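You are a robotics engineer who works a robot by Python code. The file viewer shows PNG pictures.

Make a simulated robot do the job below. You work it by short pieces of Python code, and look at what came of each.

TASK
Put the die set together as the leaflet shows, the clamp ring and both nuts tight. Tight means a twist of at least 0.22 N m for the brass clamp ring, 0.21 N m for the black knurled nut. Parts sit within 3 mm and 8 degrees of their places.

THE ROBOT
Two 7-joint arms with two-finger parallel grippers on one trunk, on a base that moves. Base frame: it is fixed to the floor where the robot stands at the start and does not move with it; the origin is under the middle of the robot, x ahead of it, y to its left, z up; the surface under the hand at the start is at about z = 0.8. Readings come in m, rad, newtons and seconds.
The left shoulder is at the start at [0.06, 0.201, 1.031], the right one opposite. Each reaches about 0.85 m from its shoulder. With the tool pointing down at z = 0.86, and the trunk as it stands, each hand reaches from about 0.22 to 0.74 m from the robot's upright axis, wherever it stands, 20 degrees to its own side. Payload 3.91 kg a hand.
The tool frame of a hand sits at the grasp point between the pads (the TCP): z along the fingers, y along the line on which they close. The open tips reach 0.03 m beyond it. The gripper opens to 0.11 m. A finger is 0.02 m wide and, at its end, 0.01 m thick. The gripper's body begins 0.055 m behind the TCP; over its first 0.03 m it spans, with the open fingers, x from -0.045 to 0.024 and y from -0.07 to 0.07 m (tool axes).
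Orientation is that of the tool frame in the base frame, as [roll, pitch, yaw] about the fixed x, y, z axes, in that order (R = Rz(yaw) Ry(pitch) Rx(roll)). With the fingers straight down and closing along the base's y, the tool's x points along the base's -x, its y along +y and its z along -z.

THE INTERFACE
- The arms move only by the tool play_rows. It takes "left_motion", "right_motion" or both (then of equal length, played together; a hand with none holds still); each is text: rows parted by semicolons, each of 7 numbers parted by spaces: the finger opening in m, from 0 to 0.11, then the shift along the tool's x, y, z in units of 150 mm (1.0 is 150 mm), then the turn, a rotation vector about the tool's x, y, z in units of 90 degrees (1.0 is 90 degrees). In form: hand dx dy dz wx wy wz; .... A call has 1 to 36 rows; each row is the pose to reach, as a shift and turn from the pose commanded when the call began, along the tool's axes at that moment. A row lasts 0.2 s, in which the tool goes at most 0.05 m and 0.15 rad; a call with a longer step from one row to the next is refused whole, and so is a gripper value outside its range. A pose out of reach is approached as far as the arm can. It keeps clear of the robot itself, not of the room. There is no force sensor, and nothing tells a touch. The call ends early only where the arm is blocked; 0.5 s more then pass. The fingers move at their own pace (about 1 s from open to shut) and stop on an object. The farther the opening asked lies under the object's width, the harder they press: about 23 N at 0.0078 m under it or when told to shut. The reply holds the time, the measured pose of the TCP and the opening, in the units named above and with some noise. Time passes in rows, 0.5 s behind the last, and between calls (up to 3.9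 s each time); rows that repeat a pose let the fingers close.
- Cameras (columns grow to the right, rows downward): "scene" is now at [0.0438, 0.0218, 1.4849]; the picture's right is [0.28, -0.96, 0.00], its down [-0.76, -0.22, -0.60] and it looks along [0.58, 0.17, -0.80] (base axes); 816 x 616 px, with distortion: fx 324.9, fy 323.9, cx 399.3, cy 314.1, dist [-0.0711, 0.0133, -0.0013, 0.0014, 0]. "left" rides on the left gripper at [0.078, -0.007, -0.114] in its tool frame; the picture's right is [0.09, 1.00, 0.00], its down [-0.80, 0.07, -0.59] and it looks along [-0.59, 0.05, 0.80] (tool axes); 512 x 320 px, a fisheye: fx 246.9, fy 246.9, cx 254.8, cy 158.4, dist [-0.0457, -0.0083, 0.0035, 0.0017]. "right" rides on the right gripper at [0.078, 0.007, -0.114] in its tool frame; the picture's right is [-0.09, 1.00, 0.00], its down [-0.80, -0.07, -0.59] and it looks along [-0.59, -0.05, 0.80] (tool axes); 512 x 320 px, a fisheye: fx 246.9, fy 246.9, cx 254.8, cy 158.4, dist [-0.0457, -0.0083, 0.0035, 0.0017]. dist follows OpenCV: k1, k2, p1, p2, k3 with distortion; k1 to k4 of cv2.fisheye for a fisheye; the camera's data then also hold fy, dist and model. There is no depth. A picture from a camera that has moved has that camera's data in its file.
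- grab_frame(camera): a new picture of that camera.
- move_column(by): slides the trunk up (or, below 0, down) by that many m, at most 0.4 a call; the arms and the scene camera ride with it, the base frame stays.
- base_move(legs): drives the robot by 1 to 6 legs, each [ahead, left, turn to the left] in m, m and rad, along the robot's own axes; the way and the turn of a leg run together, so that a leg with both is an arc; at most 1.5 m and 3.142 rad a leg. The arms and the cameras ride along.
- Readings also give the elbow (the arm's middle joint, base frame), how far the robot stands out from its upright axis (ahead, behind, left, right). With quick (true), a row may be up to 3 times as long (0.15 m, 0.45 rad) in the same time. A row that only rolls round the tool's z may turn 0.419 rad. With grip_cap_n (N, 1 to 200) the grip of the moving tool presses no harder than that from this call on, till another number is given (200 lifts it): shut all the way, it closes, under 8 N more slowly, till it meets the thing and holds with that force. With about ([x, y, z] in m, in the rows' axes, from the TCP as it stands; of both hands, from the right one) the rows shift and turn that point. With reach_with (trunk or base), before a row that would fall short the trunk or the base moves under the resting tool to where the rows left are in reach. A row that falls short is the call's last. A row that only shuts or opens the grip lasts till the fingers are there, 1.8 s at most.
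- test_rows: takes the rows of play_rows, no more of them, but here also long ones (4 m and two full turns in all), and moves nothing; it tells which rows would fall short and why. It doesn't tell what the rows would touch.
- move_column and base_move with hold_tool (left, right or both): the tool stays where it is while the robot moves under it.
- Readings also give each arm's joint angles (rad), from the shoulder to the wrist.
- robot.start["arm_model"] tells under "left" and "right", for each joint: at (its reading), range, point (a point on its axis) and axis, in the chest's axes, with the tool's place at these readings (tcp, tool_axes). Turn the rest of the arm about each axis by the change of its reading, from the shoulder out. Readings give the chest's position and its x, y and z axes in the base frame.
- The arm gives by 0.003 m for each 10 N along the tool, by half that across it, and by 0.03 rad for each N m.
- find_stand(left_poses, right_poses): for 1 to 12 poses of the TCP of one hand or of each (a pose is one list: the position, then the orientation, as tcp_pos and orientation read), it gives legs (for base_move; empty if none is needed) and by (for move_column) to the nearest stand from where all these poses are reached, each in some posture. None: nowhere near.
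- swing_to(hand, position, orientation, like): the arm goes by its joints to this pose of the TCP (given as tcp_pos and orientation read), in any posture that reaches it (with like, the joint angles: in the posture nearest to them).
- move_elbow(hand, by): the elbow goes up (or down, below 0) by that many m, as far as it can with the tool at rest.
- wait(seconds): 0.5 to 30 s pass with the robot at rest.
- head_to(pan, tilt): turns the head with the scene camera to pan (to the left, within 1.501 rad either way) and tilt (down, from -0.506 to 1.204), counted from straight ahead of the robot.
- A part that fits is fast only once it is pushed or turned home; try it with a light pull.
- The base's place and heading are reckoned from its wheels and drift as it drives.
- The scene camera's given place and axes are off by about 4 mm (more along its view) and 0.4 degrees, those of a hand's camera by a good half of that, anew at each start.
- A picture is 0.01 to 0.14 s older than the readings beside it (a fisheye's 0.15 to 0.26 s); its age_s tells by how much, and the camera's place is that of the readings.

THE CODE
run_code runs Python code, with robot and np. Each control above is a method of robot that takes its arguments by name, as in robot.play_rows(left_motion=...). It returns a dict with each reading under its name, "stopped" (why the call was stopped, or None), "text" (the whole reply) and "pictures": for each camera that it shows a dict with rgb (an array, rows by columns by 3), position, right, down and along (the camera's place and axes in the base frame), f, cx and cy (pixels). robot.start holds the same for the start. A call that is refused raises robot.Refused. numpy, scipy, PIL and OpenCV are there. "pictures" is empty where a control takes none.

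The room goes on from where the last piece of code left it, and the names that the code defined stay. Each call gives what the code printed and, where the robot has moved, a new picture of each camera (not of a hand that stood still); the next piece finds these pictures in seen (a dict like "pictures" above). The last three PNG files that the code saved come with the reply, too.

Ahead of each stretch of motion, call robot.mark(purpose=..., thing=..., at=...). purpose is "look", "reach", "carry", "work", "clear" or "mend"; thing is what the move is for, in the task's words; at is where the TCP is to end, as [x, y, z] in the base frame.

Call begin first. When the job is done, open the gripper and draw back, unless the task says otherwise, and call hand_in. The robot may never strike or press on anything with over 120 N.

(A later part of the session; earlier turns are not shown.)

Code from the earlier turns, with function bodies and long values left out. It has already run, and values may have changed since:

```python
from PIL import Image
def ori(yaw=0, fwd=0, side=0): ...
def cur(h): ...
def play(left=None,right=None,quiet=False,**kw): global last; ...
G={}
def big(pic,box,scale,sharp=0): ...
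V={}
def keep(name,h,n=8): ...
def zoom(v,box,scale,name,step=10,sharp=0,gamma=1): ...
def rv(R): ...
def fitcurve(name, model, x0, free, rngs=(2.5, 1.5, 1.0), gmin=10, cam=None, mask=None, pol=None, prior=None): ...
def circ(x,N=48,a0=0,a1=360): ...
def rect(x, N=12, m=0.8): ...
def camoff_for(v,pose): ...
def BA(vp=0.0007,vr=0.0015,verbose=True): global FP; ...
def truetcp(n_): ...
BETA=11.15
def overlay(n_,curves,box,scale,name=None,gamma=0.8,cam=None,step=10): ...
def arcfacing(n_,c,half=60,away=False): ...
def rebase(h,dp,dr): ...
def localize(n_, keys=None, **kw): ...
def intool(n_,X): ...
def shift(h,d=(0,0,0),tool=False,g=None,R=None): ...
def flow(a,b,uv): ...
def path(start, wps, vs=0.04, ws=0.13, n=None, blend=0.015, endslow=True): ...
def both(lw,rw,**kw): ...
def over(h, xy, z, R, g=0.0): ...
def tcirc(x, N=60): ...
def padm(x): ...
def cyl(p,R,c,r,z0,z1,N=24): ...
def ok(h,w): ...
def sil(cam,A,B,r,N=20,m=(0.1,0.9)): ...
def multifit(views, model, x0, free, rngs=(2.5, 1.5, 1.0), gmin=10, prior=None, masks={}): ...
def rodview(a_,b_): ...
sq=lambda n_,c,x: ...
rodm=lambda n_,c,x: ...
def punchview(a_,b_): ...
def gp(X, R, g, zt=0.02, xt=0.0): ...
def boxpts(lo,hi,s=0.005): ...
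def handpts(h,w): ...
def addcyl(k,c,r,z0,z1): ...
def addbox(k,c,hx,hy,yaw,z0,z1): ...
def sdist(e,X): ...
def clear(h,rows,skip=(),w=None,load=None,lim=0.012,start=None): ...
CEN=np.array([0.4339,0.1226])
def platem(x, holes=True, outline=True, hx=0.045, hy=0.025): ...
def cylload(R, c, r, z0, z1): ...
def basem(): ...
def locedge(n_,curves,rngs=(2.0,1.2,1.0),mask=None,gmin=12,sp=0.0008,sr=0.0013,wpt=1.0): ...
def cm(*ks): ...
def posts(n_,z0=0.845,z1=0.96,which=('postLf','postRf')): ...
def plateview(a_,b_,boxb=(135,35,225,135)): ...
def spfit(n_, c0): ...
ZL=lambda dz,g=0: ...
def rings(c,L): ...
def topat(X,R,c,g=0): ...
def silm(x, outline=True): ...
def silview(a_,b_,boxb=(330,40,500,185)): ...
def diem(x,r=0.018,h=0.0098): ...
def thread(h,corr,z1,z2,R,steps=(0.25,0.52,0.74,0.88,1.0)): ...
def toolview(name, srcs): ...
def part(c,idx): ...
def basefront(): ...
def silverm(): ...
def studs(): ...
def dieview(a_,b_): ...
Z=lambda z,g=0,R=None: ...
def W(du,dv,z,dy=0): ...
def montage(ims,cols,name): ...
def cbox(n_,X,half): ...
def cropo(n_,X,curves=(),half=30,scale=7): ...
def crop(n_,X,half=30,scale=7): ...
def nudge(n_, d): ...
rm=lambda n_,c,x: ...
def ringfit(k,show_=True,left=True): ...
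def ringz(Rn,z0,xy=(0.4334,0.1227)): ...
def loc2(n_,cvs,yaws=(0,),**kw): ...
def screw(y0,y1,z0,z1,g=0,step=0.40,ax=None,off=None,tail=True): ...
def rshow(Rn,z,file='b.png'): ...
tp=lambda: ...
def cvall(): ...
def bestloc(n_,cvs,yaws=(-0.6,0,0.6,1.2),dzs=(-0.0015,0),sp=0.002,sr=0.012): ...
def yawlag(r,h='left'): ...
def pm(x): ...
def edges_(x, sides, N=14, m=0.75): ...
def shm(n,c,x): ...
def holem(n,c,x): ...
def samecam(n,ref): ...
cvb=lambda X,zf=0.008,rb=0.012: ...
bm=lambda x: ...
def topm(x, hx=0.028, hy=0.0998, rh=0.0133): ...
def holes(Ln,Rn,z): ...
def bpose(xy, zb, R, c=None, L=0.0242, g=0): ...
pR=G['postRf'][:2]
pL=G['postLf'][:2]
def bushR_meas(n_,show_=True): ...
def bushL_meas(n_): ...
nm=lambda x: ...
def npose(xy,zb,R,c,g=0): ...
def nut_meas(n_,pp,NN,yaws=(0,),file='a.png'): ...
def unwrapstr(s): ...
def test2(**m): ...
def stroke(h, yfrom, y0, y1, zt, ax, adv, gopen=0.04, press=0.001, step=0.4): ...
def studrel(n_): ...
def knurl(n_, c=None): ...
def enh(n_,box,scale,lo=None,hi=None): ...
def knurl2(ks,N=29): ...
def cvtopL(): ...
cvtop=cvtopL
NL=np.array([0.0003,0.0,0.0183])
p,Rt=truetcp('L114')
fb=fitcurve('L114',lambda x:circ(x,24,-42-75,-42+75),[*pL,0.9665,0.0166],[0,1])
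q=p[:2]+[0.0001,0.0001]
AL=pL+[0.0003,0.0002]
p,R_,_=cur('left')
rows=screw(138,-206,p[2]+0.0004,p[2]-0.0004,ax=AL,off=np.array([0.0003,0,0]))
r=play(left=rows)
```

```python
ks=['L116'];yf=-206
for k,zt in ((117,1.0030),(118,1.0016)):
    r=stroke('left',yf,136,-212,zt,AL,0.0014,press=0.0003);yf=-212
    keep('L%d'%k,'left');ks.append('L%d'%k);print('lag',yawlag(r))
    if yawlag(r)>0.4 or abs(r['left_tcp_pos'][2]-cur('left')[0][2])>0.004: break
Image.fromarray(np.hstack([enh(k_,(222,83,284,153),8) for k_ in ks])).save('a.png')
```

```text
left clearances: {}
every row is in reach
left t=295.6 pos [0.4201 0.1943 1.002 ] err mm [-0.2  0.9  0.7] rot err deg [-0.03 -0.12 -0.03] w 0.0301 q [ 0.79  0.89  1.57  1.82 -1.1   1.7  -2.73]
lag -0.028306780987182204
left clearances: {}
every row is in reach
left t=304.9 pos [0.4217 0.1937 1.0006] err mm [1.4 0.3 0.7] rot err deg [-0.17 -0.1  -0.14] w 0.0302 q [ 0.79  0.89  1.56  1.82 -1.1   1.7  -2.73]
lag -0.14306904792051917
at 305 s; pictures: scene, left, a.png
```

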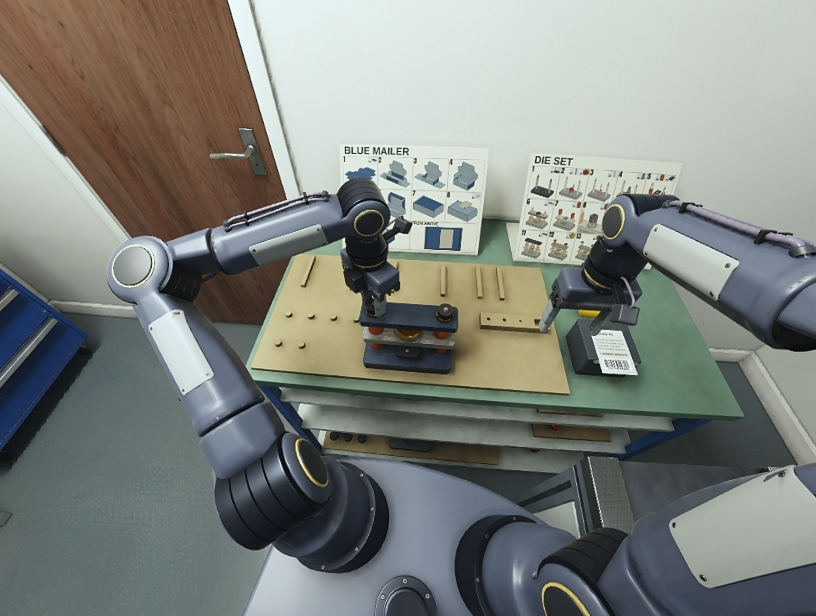

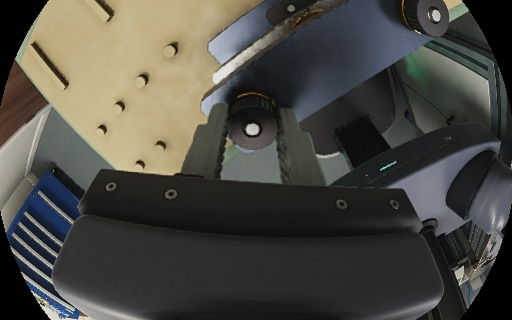

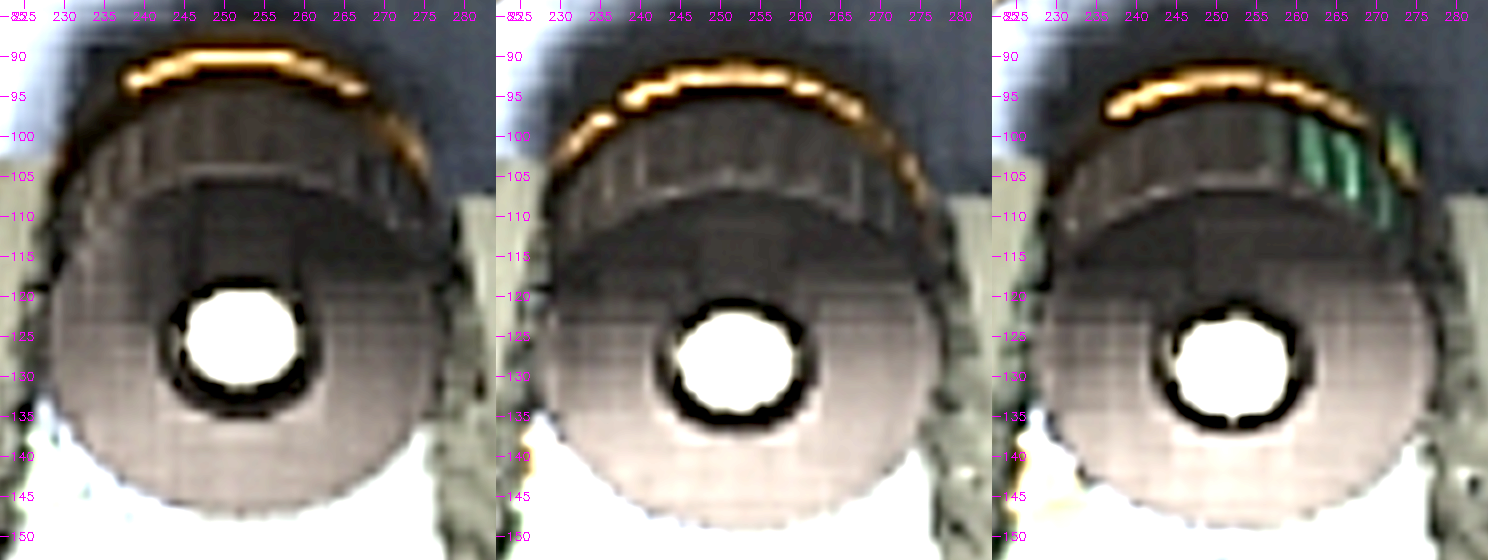

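```python
r=stroke('left',-212,136,-212,1.0003,AL,0.0013,press=0.0002)
keep('L119','left');print('lag',yawlag(r))
Image.fromarray(np.hstack([enh(k_,(222,83,284,153),8) for k_ in ('L117','L118','L119')])).save('a.png')
```

```text
left clearances: {}
every row is in reach
left t=313.5 pos [0.4213 0.1916 1.0007] err mm [ 1.  -1.8  1.9] rot err deg [-0.2  -0.15 -0.2 ] w 0.0302 q [ 0.79  0.89  1.56  1.82 -1.1   1.69 -2.73]
lag -0.20041028171536973
at 314 s; pictures: scene, a.png
```

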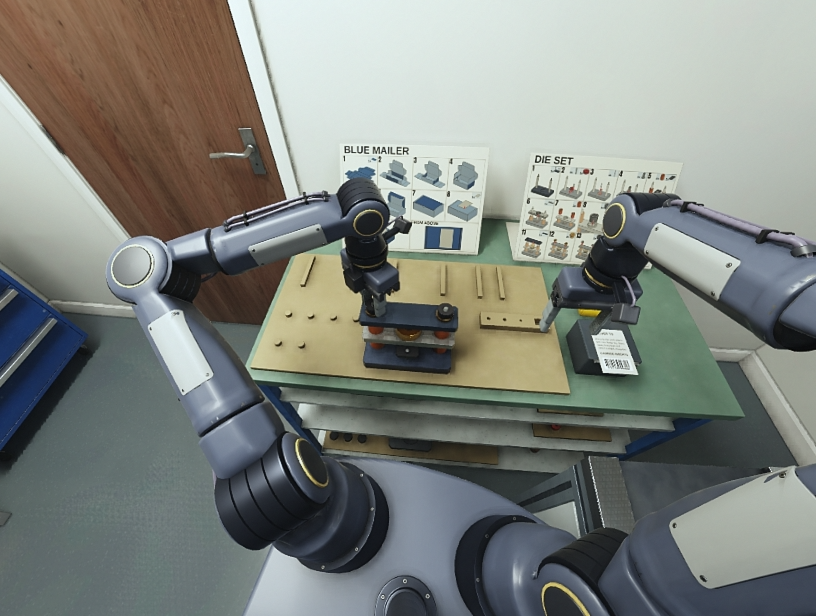

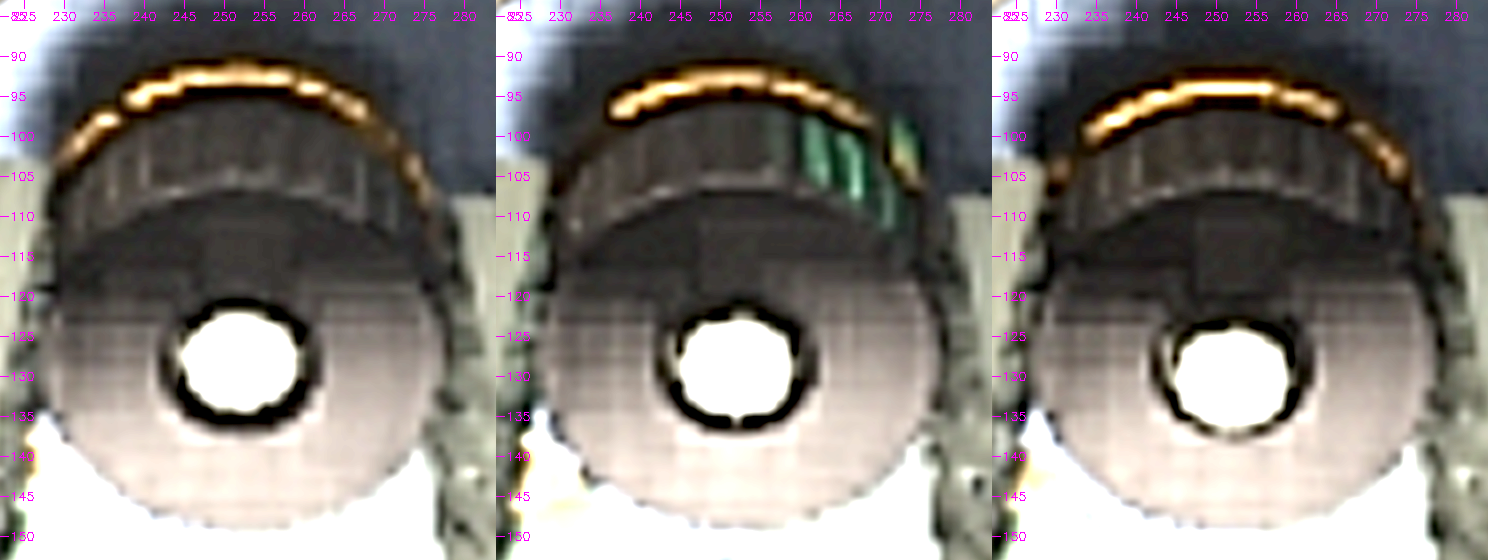

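```python
r=stroke('left',-212,110,-5,0.9992,AL,0.0003,press=0.0001,step=0.3)
keep('L120','left');print('lag',yawlag(r))
if yawlag(r)>0.15:
    p,R_,_=cur('left')
    r=play(left=[(p,ori(y),0) for y in (-7,-8.3,-8.5)]);keep('L121','left');print('lag',yawlag(r))
    Image.fromarray(knurl2(['L120','L121'])).save('b.png');ks=('L119','L120','L121')
else: ks=('L119','L120')
Image.fromarray(np.hstack([enh(k_,(222,83,284,153),8) for k_ in ks])).save('a.png')
```

```text
left clearances: {}
every row is in reach
left t=320.4 pos [0.4214 0.1944 0.999 ] err mm [1.1 1.  0.2] rot err deg [0.04 0.05 0.27] w 0.0302 q [ 0.53  0.43  0.92  1.82 -0.7   1.28  0.57]
lag 0.26777252209013475
left t=321.1 pos [0.4219 0.1944 0.999 ] err mm [1.6 1.  0.2] rot err deg [0.07 0.28 0.5 ] w 0.0302 q [ 0.54  0.43  0.93  1.82 -0.7   1.28  0.51]
lag 0.50184414651743
knurl shift deg [6.19] amp [95, 41]
at 321 s; pictures: scene, left, b.png, a.png
```

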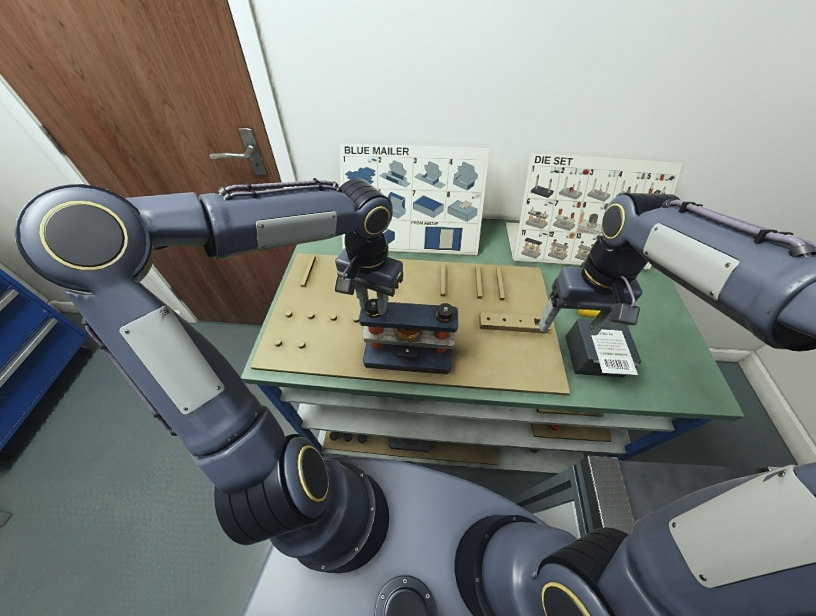

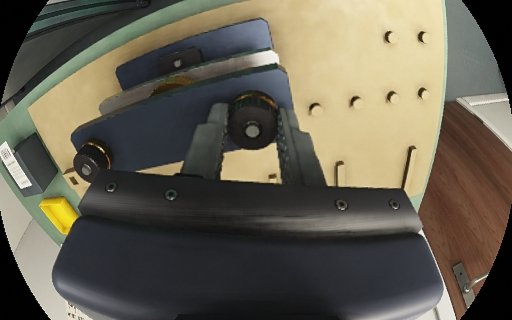

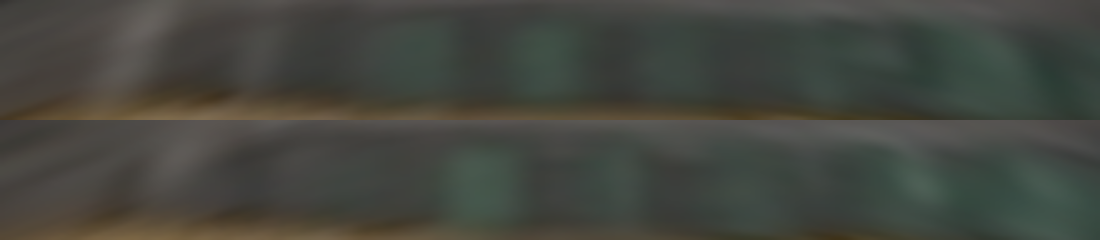

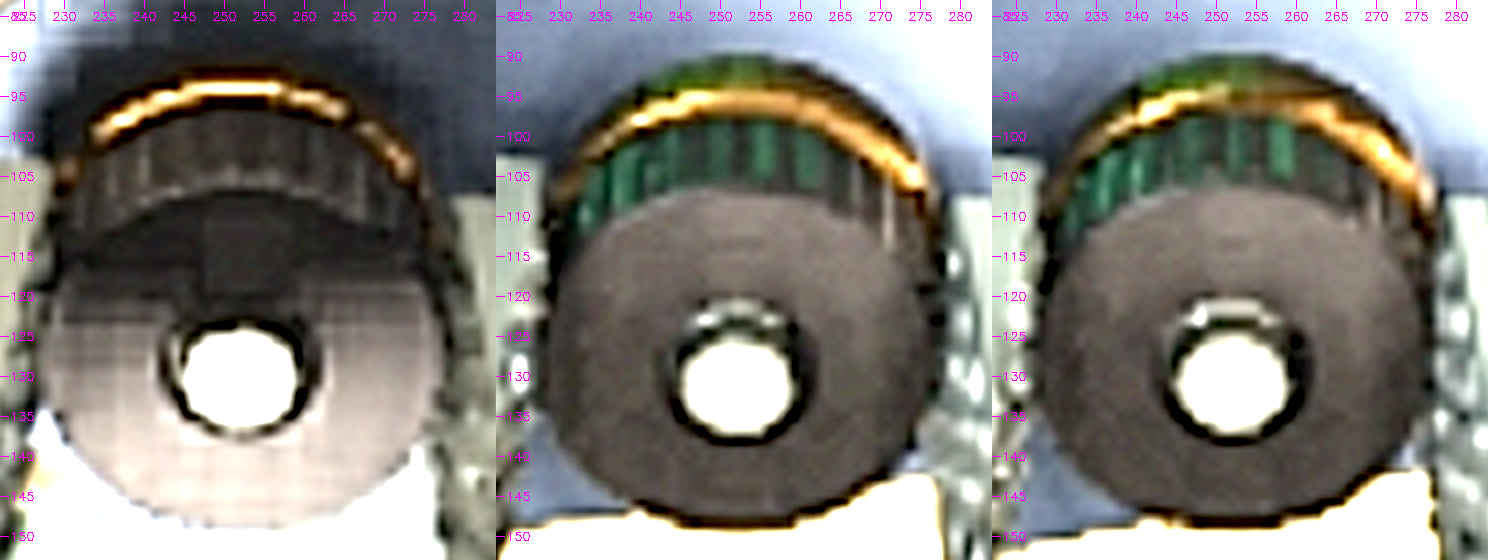

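```python
addcyl('nL',pL,0.015,0.966,0.981)
p,R_,_=cur('left')
lw=[(p+[0,0,0.032],R_,0.05),(np.array([0.42,0.26,1.05]),ori(-10),0.065),(np.array([0.43,0.37,1.06]),ori(-12),0.08)]
la=path((p,R_,0.044),lw,vs=0.04,blend=0.012);clear('left',la,start=(p,R_,0.044));test2(left=la)
robot.mark(purpose='clear',thing='left nut',at=[0.43,0.37,1.06])
r=play(left=[(p,R_,0.044)]);print('lag after letting go',yawlag(r));keep('L122','left')
r=play(left=la);keep('L123','left');keep('R123','right');keep('S123','scene',16)
zoom(V['S123'],(350,285,470,380),10,'a.png',gamma=0.7,sharp=0.5)
zoom(V['S123'],(515,150,690,275),8,'b.png',sharp=0.6)
zoom(V['R123'],(365,45,512,165),9,'c.png',gamma=0.7,sharp=0.5)
```

```text
left clearances: {('bL', 'finger'): (np.float64(9.8), [0.42, 0.193, 1.004]), ('nL', 'finger'): (np.float64(8.3), [0.42, 0.193, 1.004])}
every row is in reach
left t=321.8 pos [0.42   0.1937 0.9976] err mm [-0.3  0.3 -1.2] rot err deg [-0.05  0.3   0.04] w 0.0441 q [ 0.54  0.43  0.93  1.82 -0.7   1.28  0.5 ]
lag after letting go 0.0437918930242884
left t=324.3 pos [0.4291 0.3708 1.0608] err mm [-0.9  0.8  0.8] rot err deg [-0.07  0.13 -0.24] w 0.0803 q [ 0.92  0.3   0.92  1.53 -0.59  1.44 -0.16]
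at 324 s; pictures: scene, left, a.png, b.png, c.png
```

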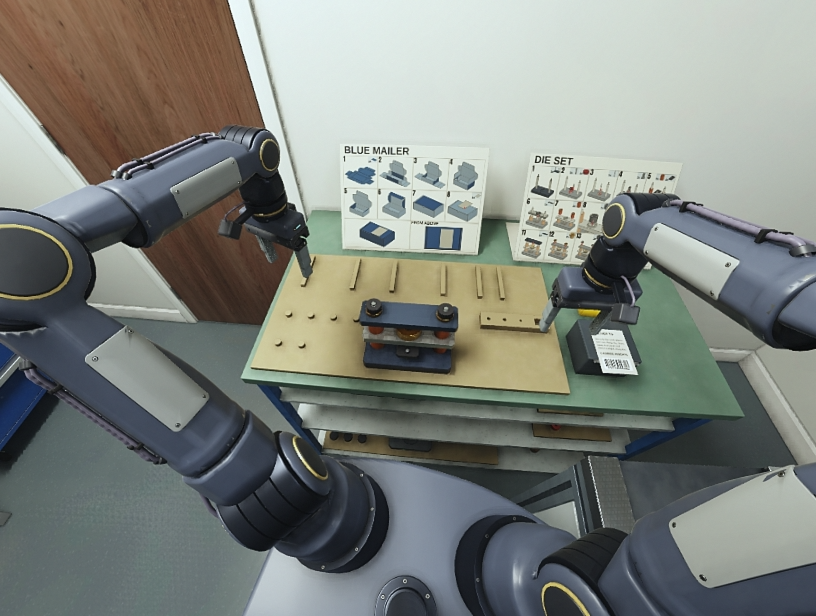

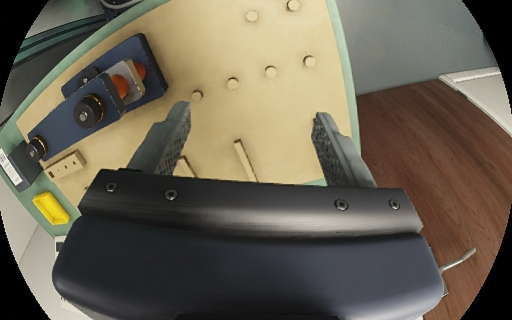

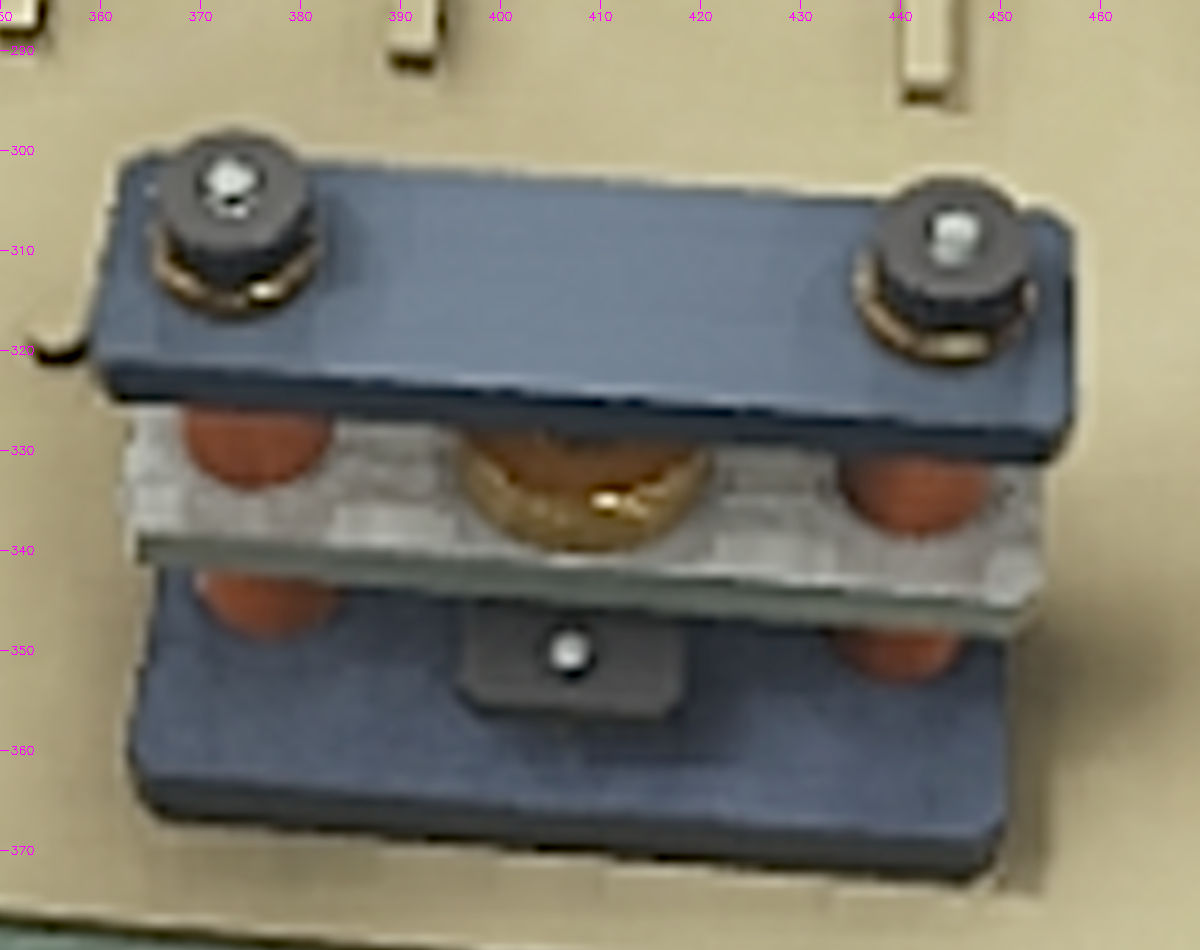

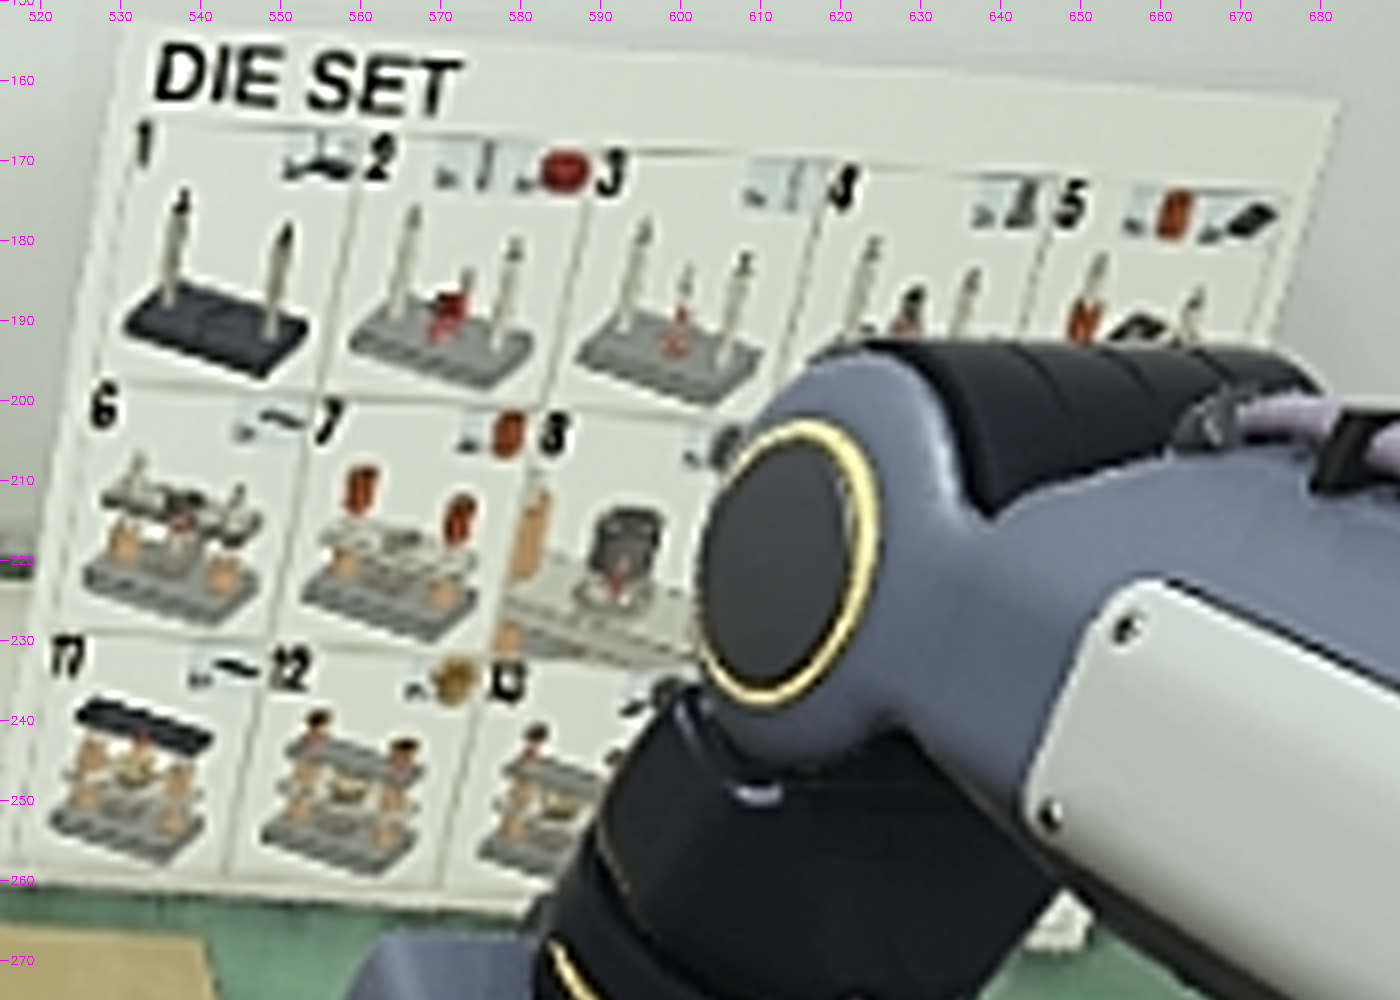

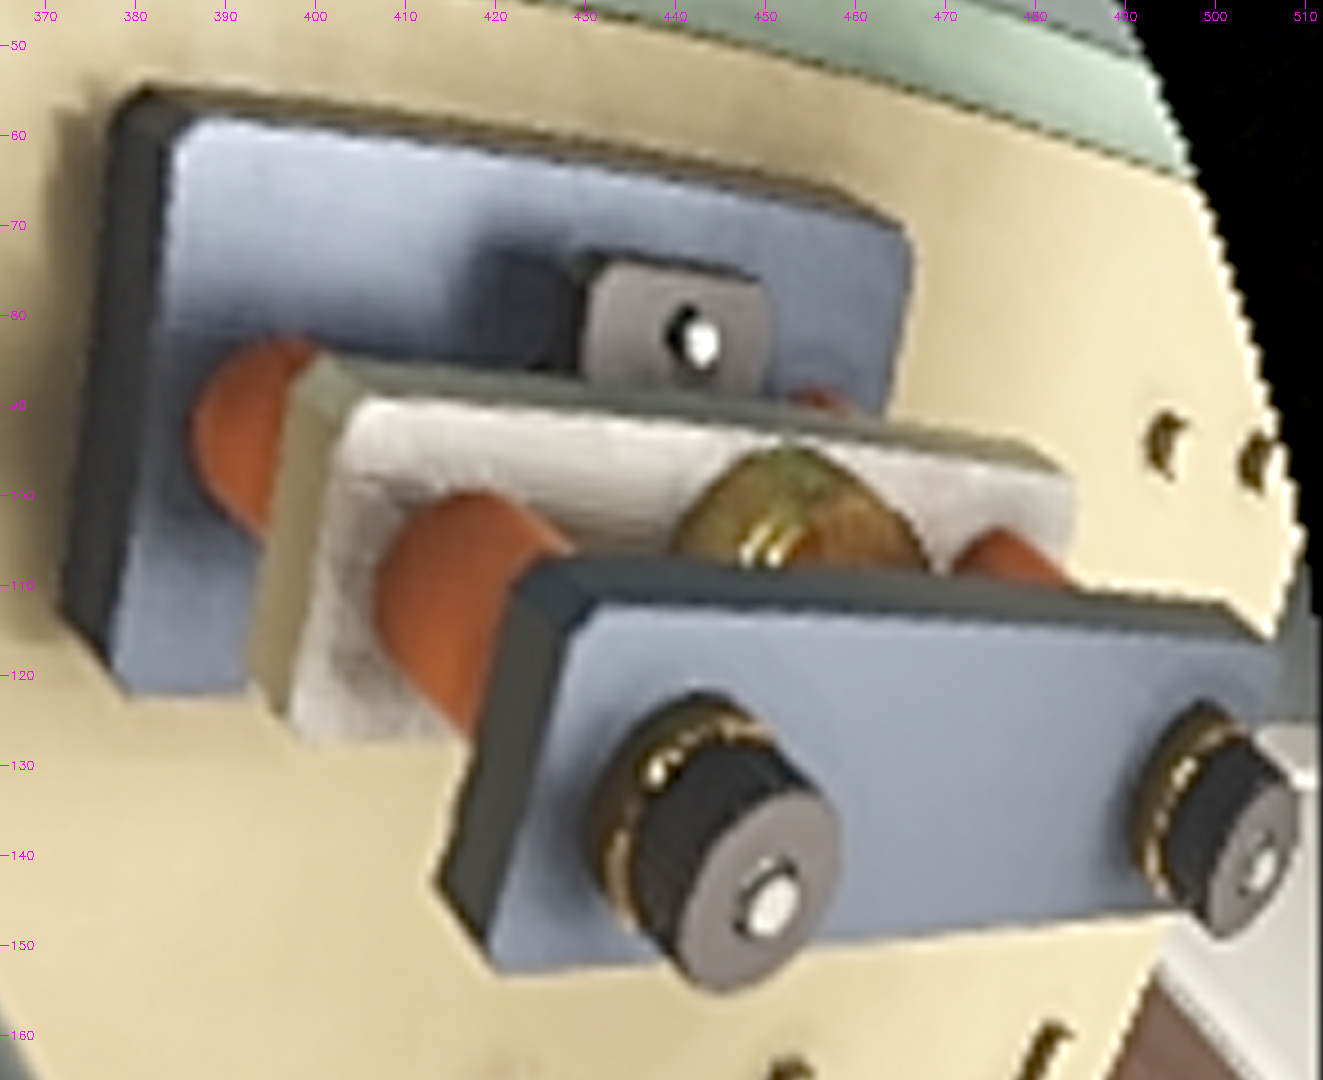

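```python
for a_,b_ in (('L121','L122'),('R111','R112')):
    ys=[]
    for n_ in (a_,b_):
        bestloc(n_,cvtop()[:2]+cvtop()[6:]+[silverm()],yaws=(0,0.4),sr=0.012)
        ys.append(rv(truetcp(n_)[1]@V[n_]['cmd'][1].T)[2])
    print(a_,'spring-back deg',round(ys[0]-ys[1],2),'-> N m',round(np.radians(ys[0]-ys[1])/0.03,2))
for n_ in ('L123','R123'): bestloc(n_,[basem(),silverm(),circ([*pL,0.983,0.004],24),circ([*pR,0.983,0.004],24),circ([*G['dowN'][:2],0.87,0.0035],12)],yaws=(0,),sr=0.004)
vs=['L123','R123']
for k,pp in (('nutL',pL),('nutR',pR)):
    x,i=multifit(vs,lambda n,c,x:circ([*x,0.015],36),[*pp,0.9807],[0,1,2],gmin=5);print(k,np.round((x[:2]-pp)*1e3,1),round(x[2],4),i)
x,i=multifit(vs,lambda n,c,x:rect([x[0],x[1],x[2],0.028,0.0998,x[3]],30,0.8),[*CEN,0.9575,np.radians(BETA)],[0,1,2,3],gmin=5);print('top plate',np.round((x[:2]-CEN)*1e3,1),round(x[2],4),round(np.degrees(x[3])-BETA,2),i)
x,i=multifit(vs,lambda n,c,x:rect([x[0],x[1],x[2],0.029,0.1,x[3]],30,0.8),[*CEN,0.8965,np.radians(BETA)],[0,1,2,3],gmin=5);print('die plate',np.round((x[:2]-CEN)*1e3,1),round(x[2],4),round(np.degrees(x[3])-BETA,2),i)
Image.fromarray(np.vstack([big(V[k],(230,130,700,410),2.6) for k in ('S0','S123')])).save('a.png')
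zoom(V['S96'],(570,215,670,275),12,'b.png',sharp=0.6)
```

```text
L121 edges 145/448 true [0.4194 0.1933 0.9997] true-cmd mm [-0.89 -0.13  0.87] deg [ 0.28 -0.2   1.  ]
L122 edges 144/448 true [0.4191 0.1931 0.9992] true-cmd mm [-1.2  -0.36  0.4 ] deg [ 0.33 -0.25  0.08]
L121 spring-back deg 0.92 -> N m 0.53
R111 edges 174/448 true [0.4478 0.0513 0.9982] true-cmd mm [-0.09 -0.99 -0.61] deg [0.03 0.47 0.67]
R112 edges 158/448 true [0.4487 0.0507 0.9986] true-cmd mm [ 0.73 -1.6  -0.25] deg [-0.03  0.58  0.1 ]
R111 spring-back deg 0.57 -> N m 0.33
L123 edges 204/364 true [0.4309 0.3684 1.0558] true-cmd mm [ 0.92 -1.56 -4.24] deg [ 0.12  0.07 -0.28]
R123 edges 215/364 true [ 0.4419 -0.1688  1.0381] true-cmd mm [ 1.91  1.2  -1.88] deg [0.12 0.3  0.17]
nutL [-0.3  0.3] 0.9811 {'L123': 0.64, 'R123': 0.83}
nutR [0.2 0.7] 0.9804 {'L123': 0.47, 'R123': 0.83}
top plate [-0.3  1. ] 0.957 0.23 {'L123': 0.79, 'R123': 0.59}
die plate [-0.2 -0. ] 0.8964 -0.21 {'L123': 0.43, 'R123': 0.57}
at 324 s; pictures: a.png, b.png
```

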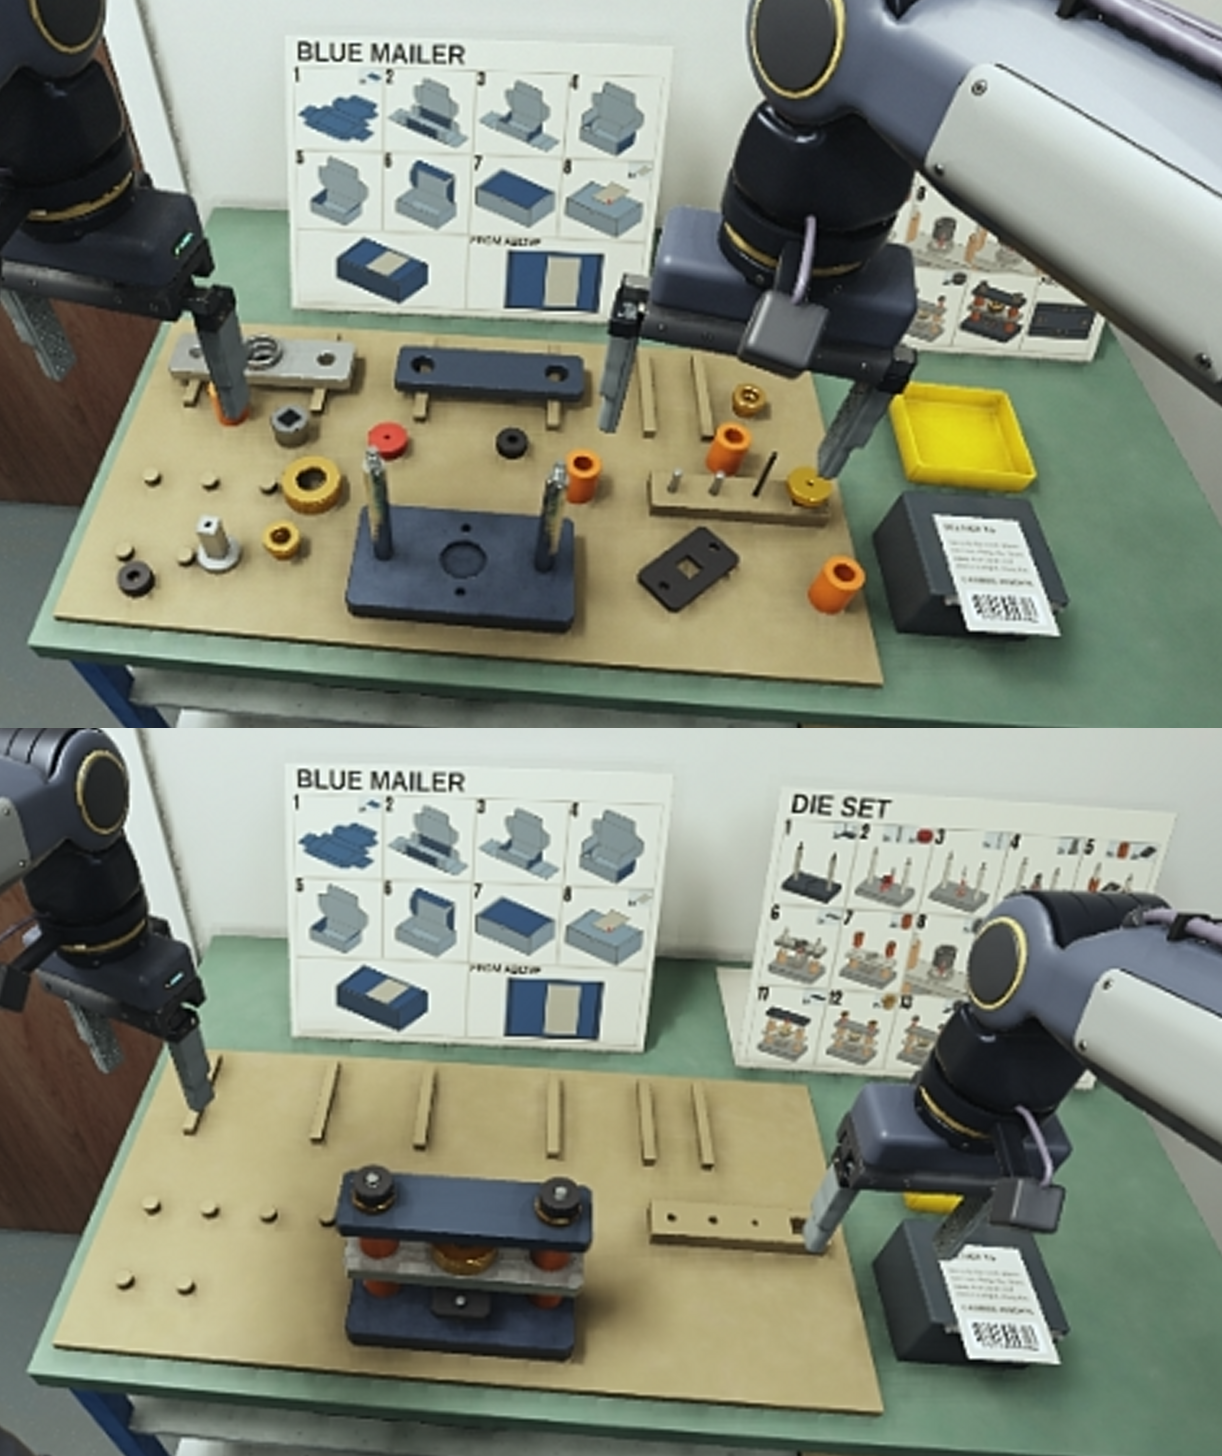

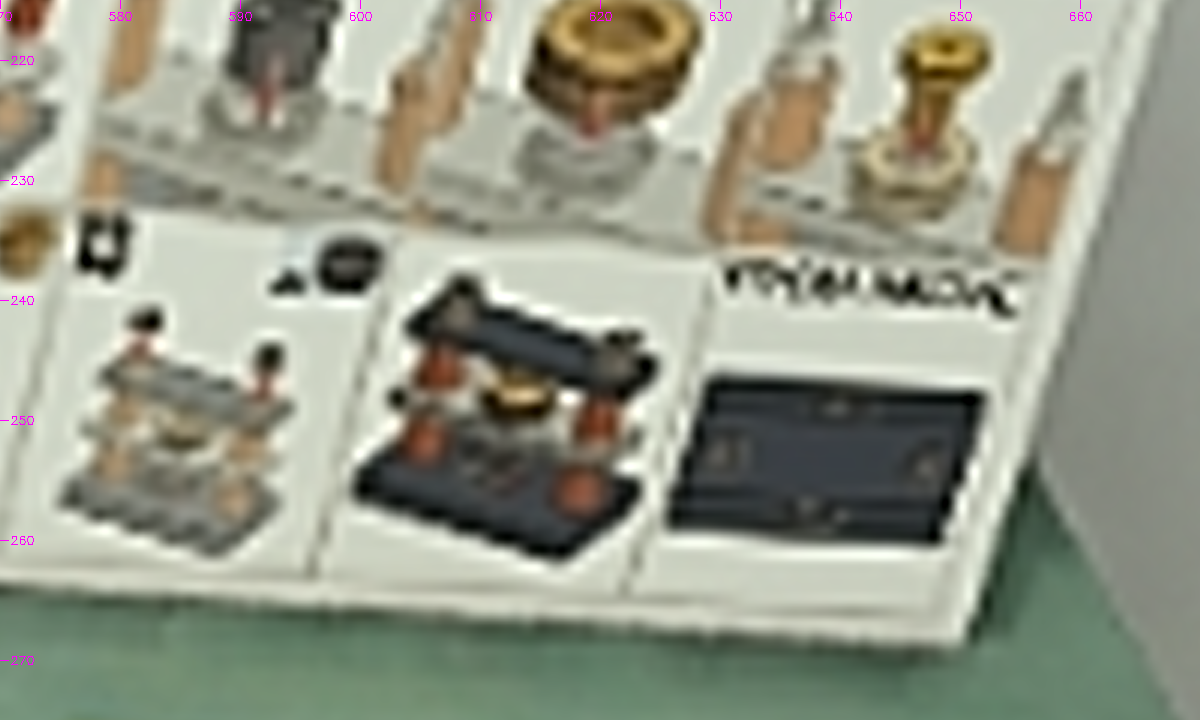

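Request:
hand_in()

```text
Handed in.
```

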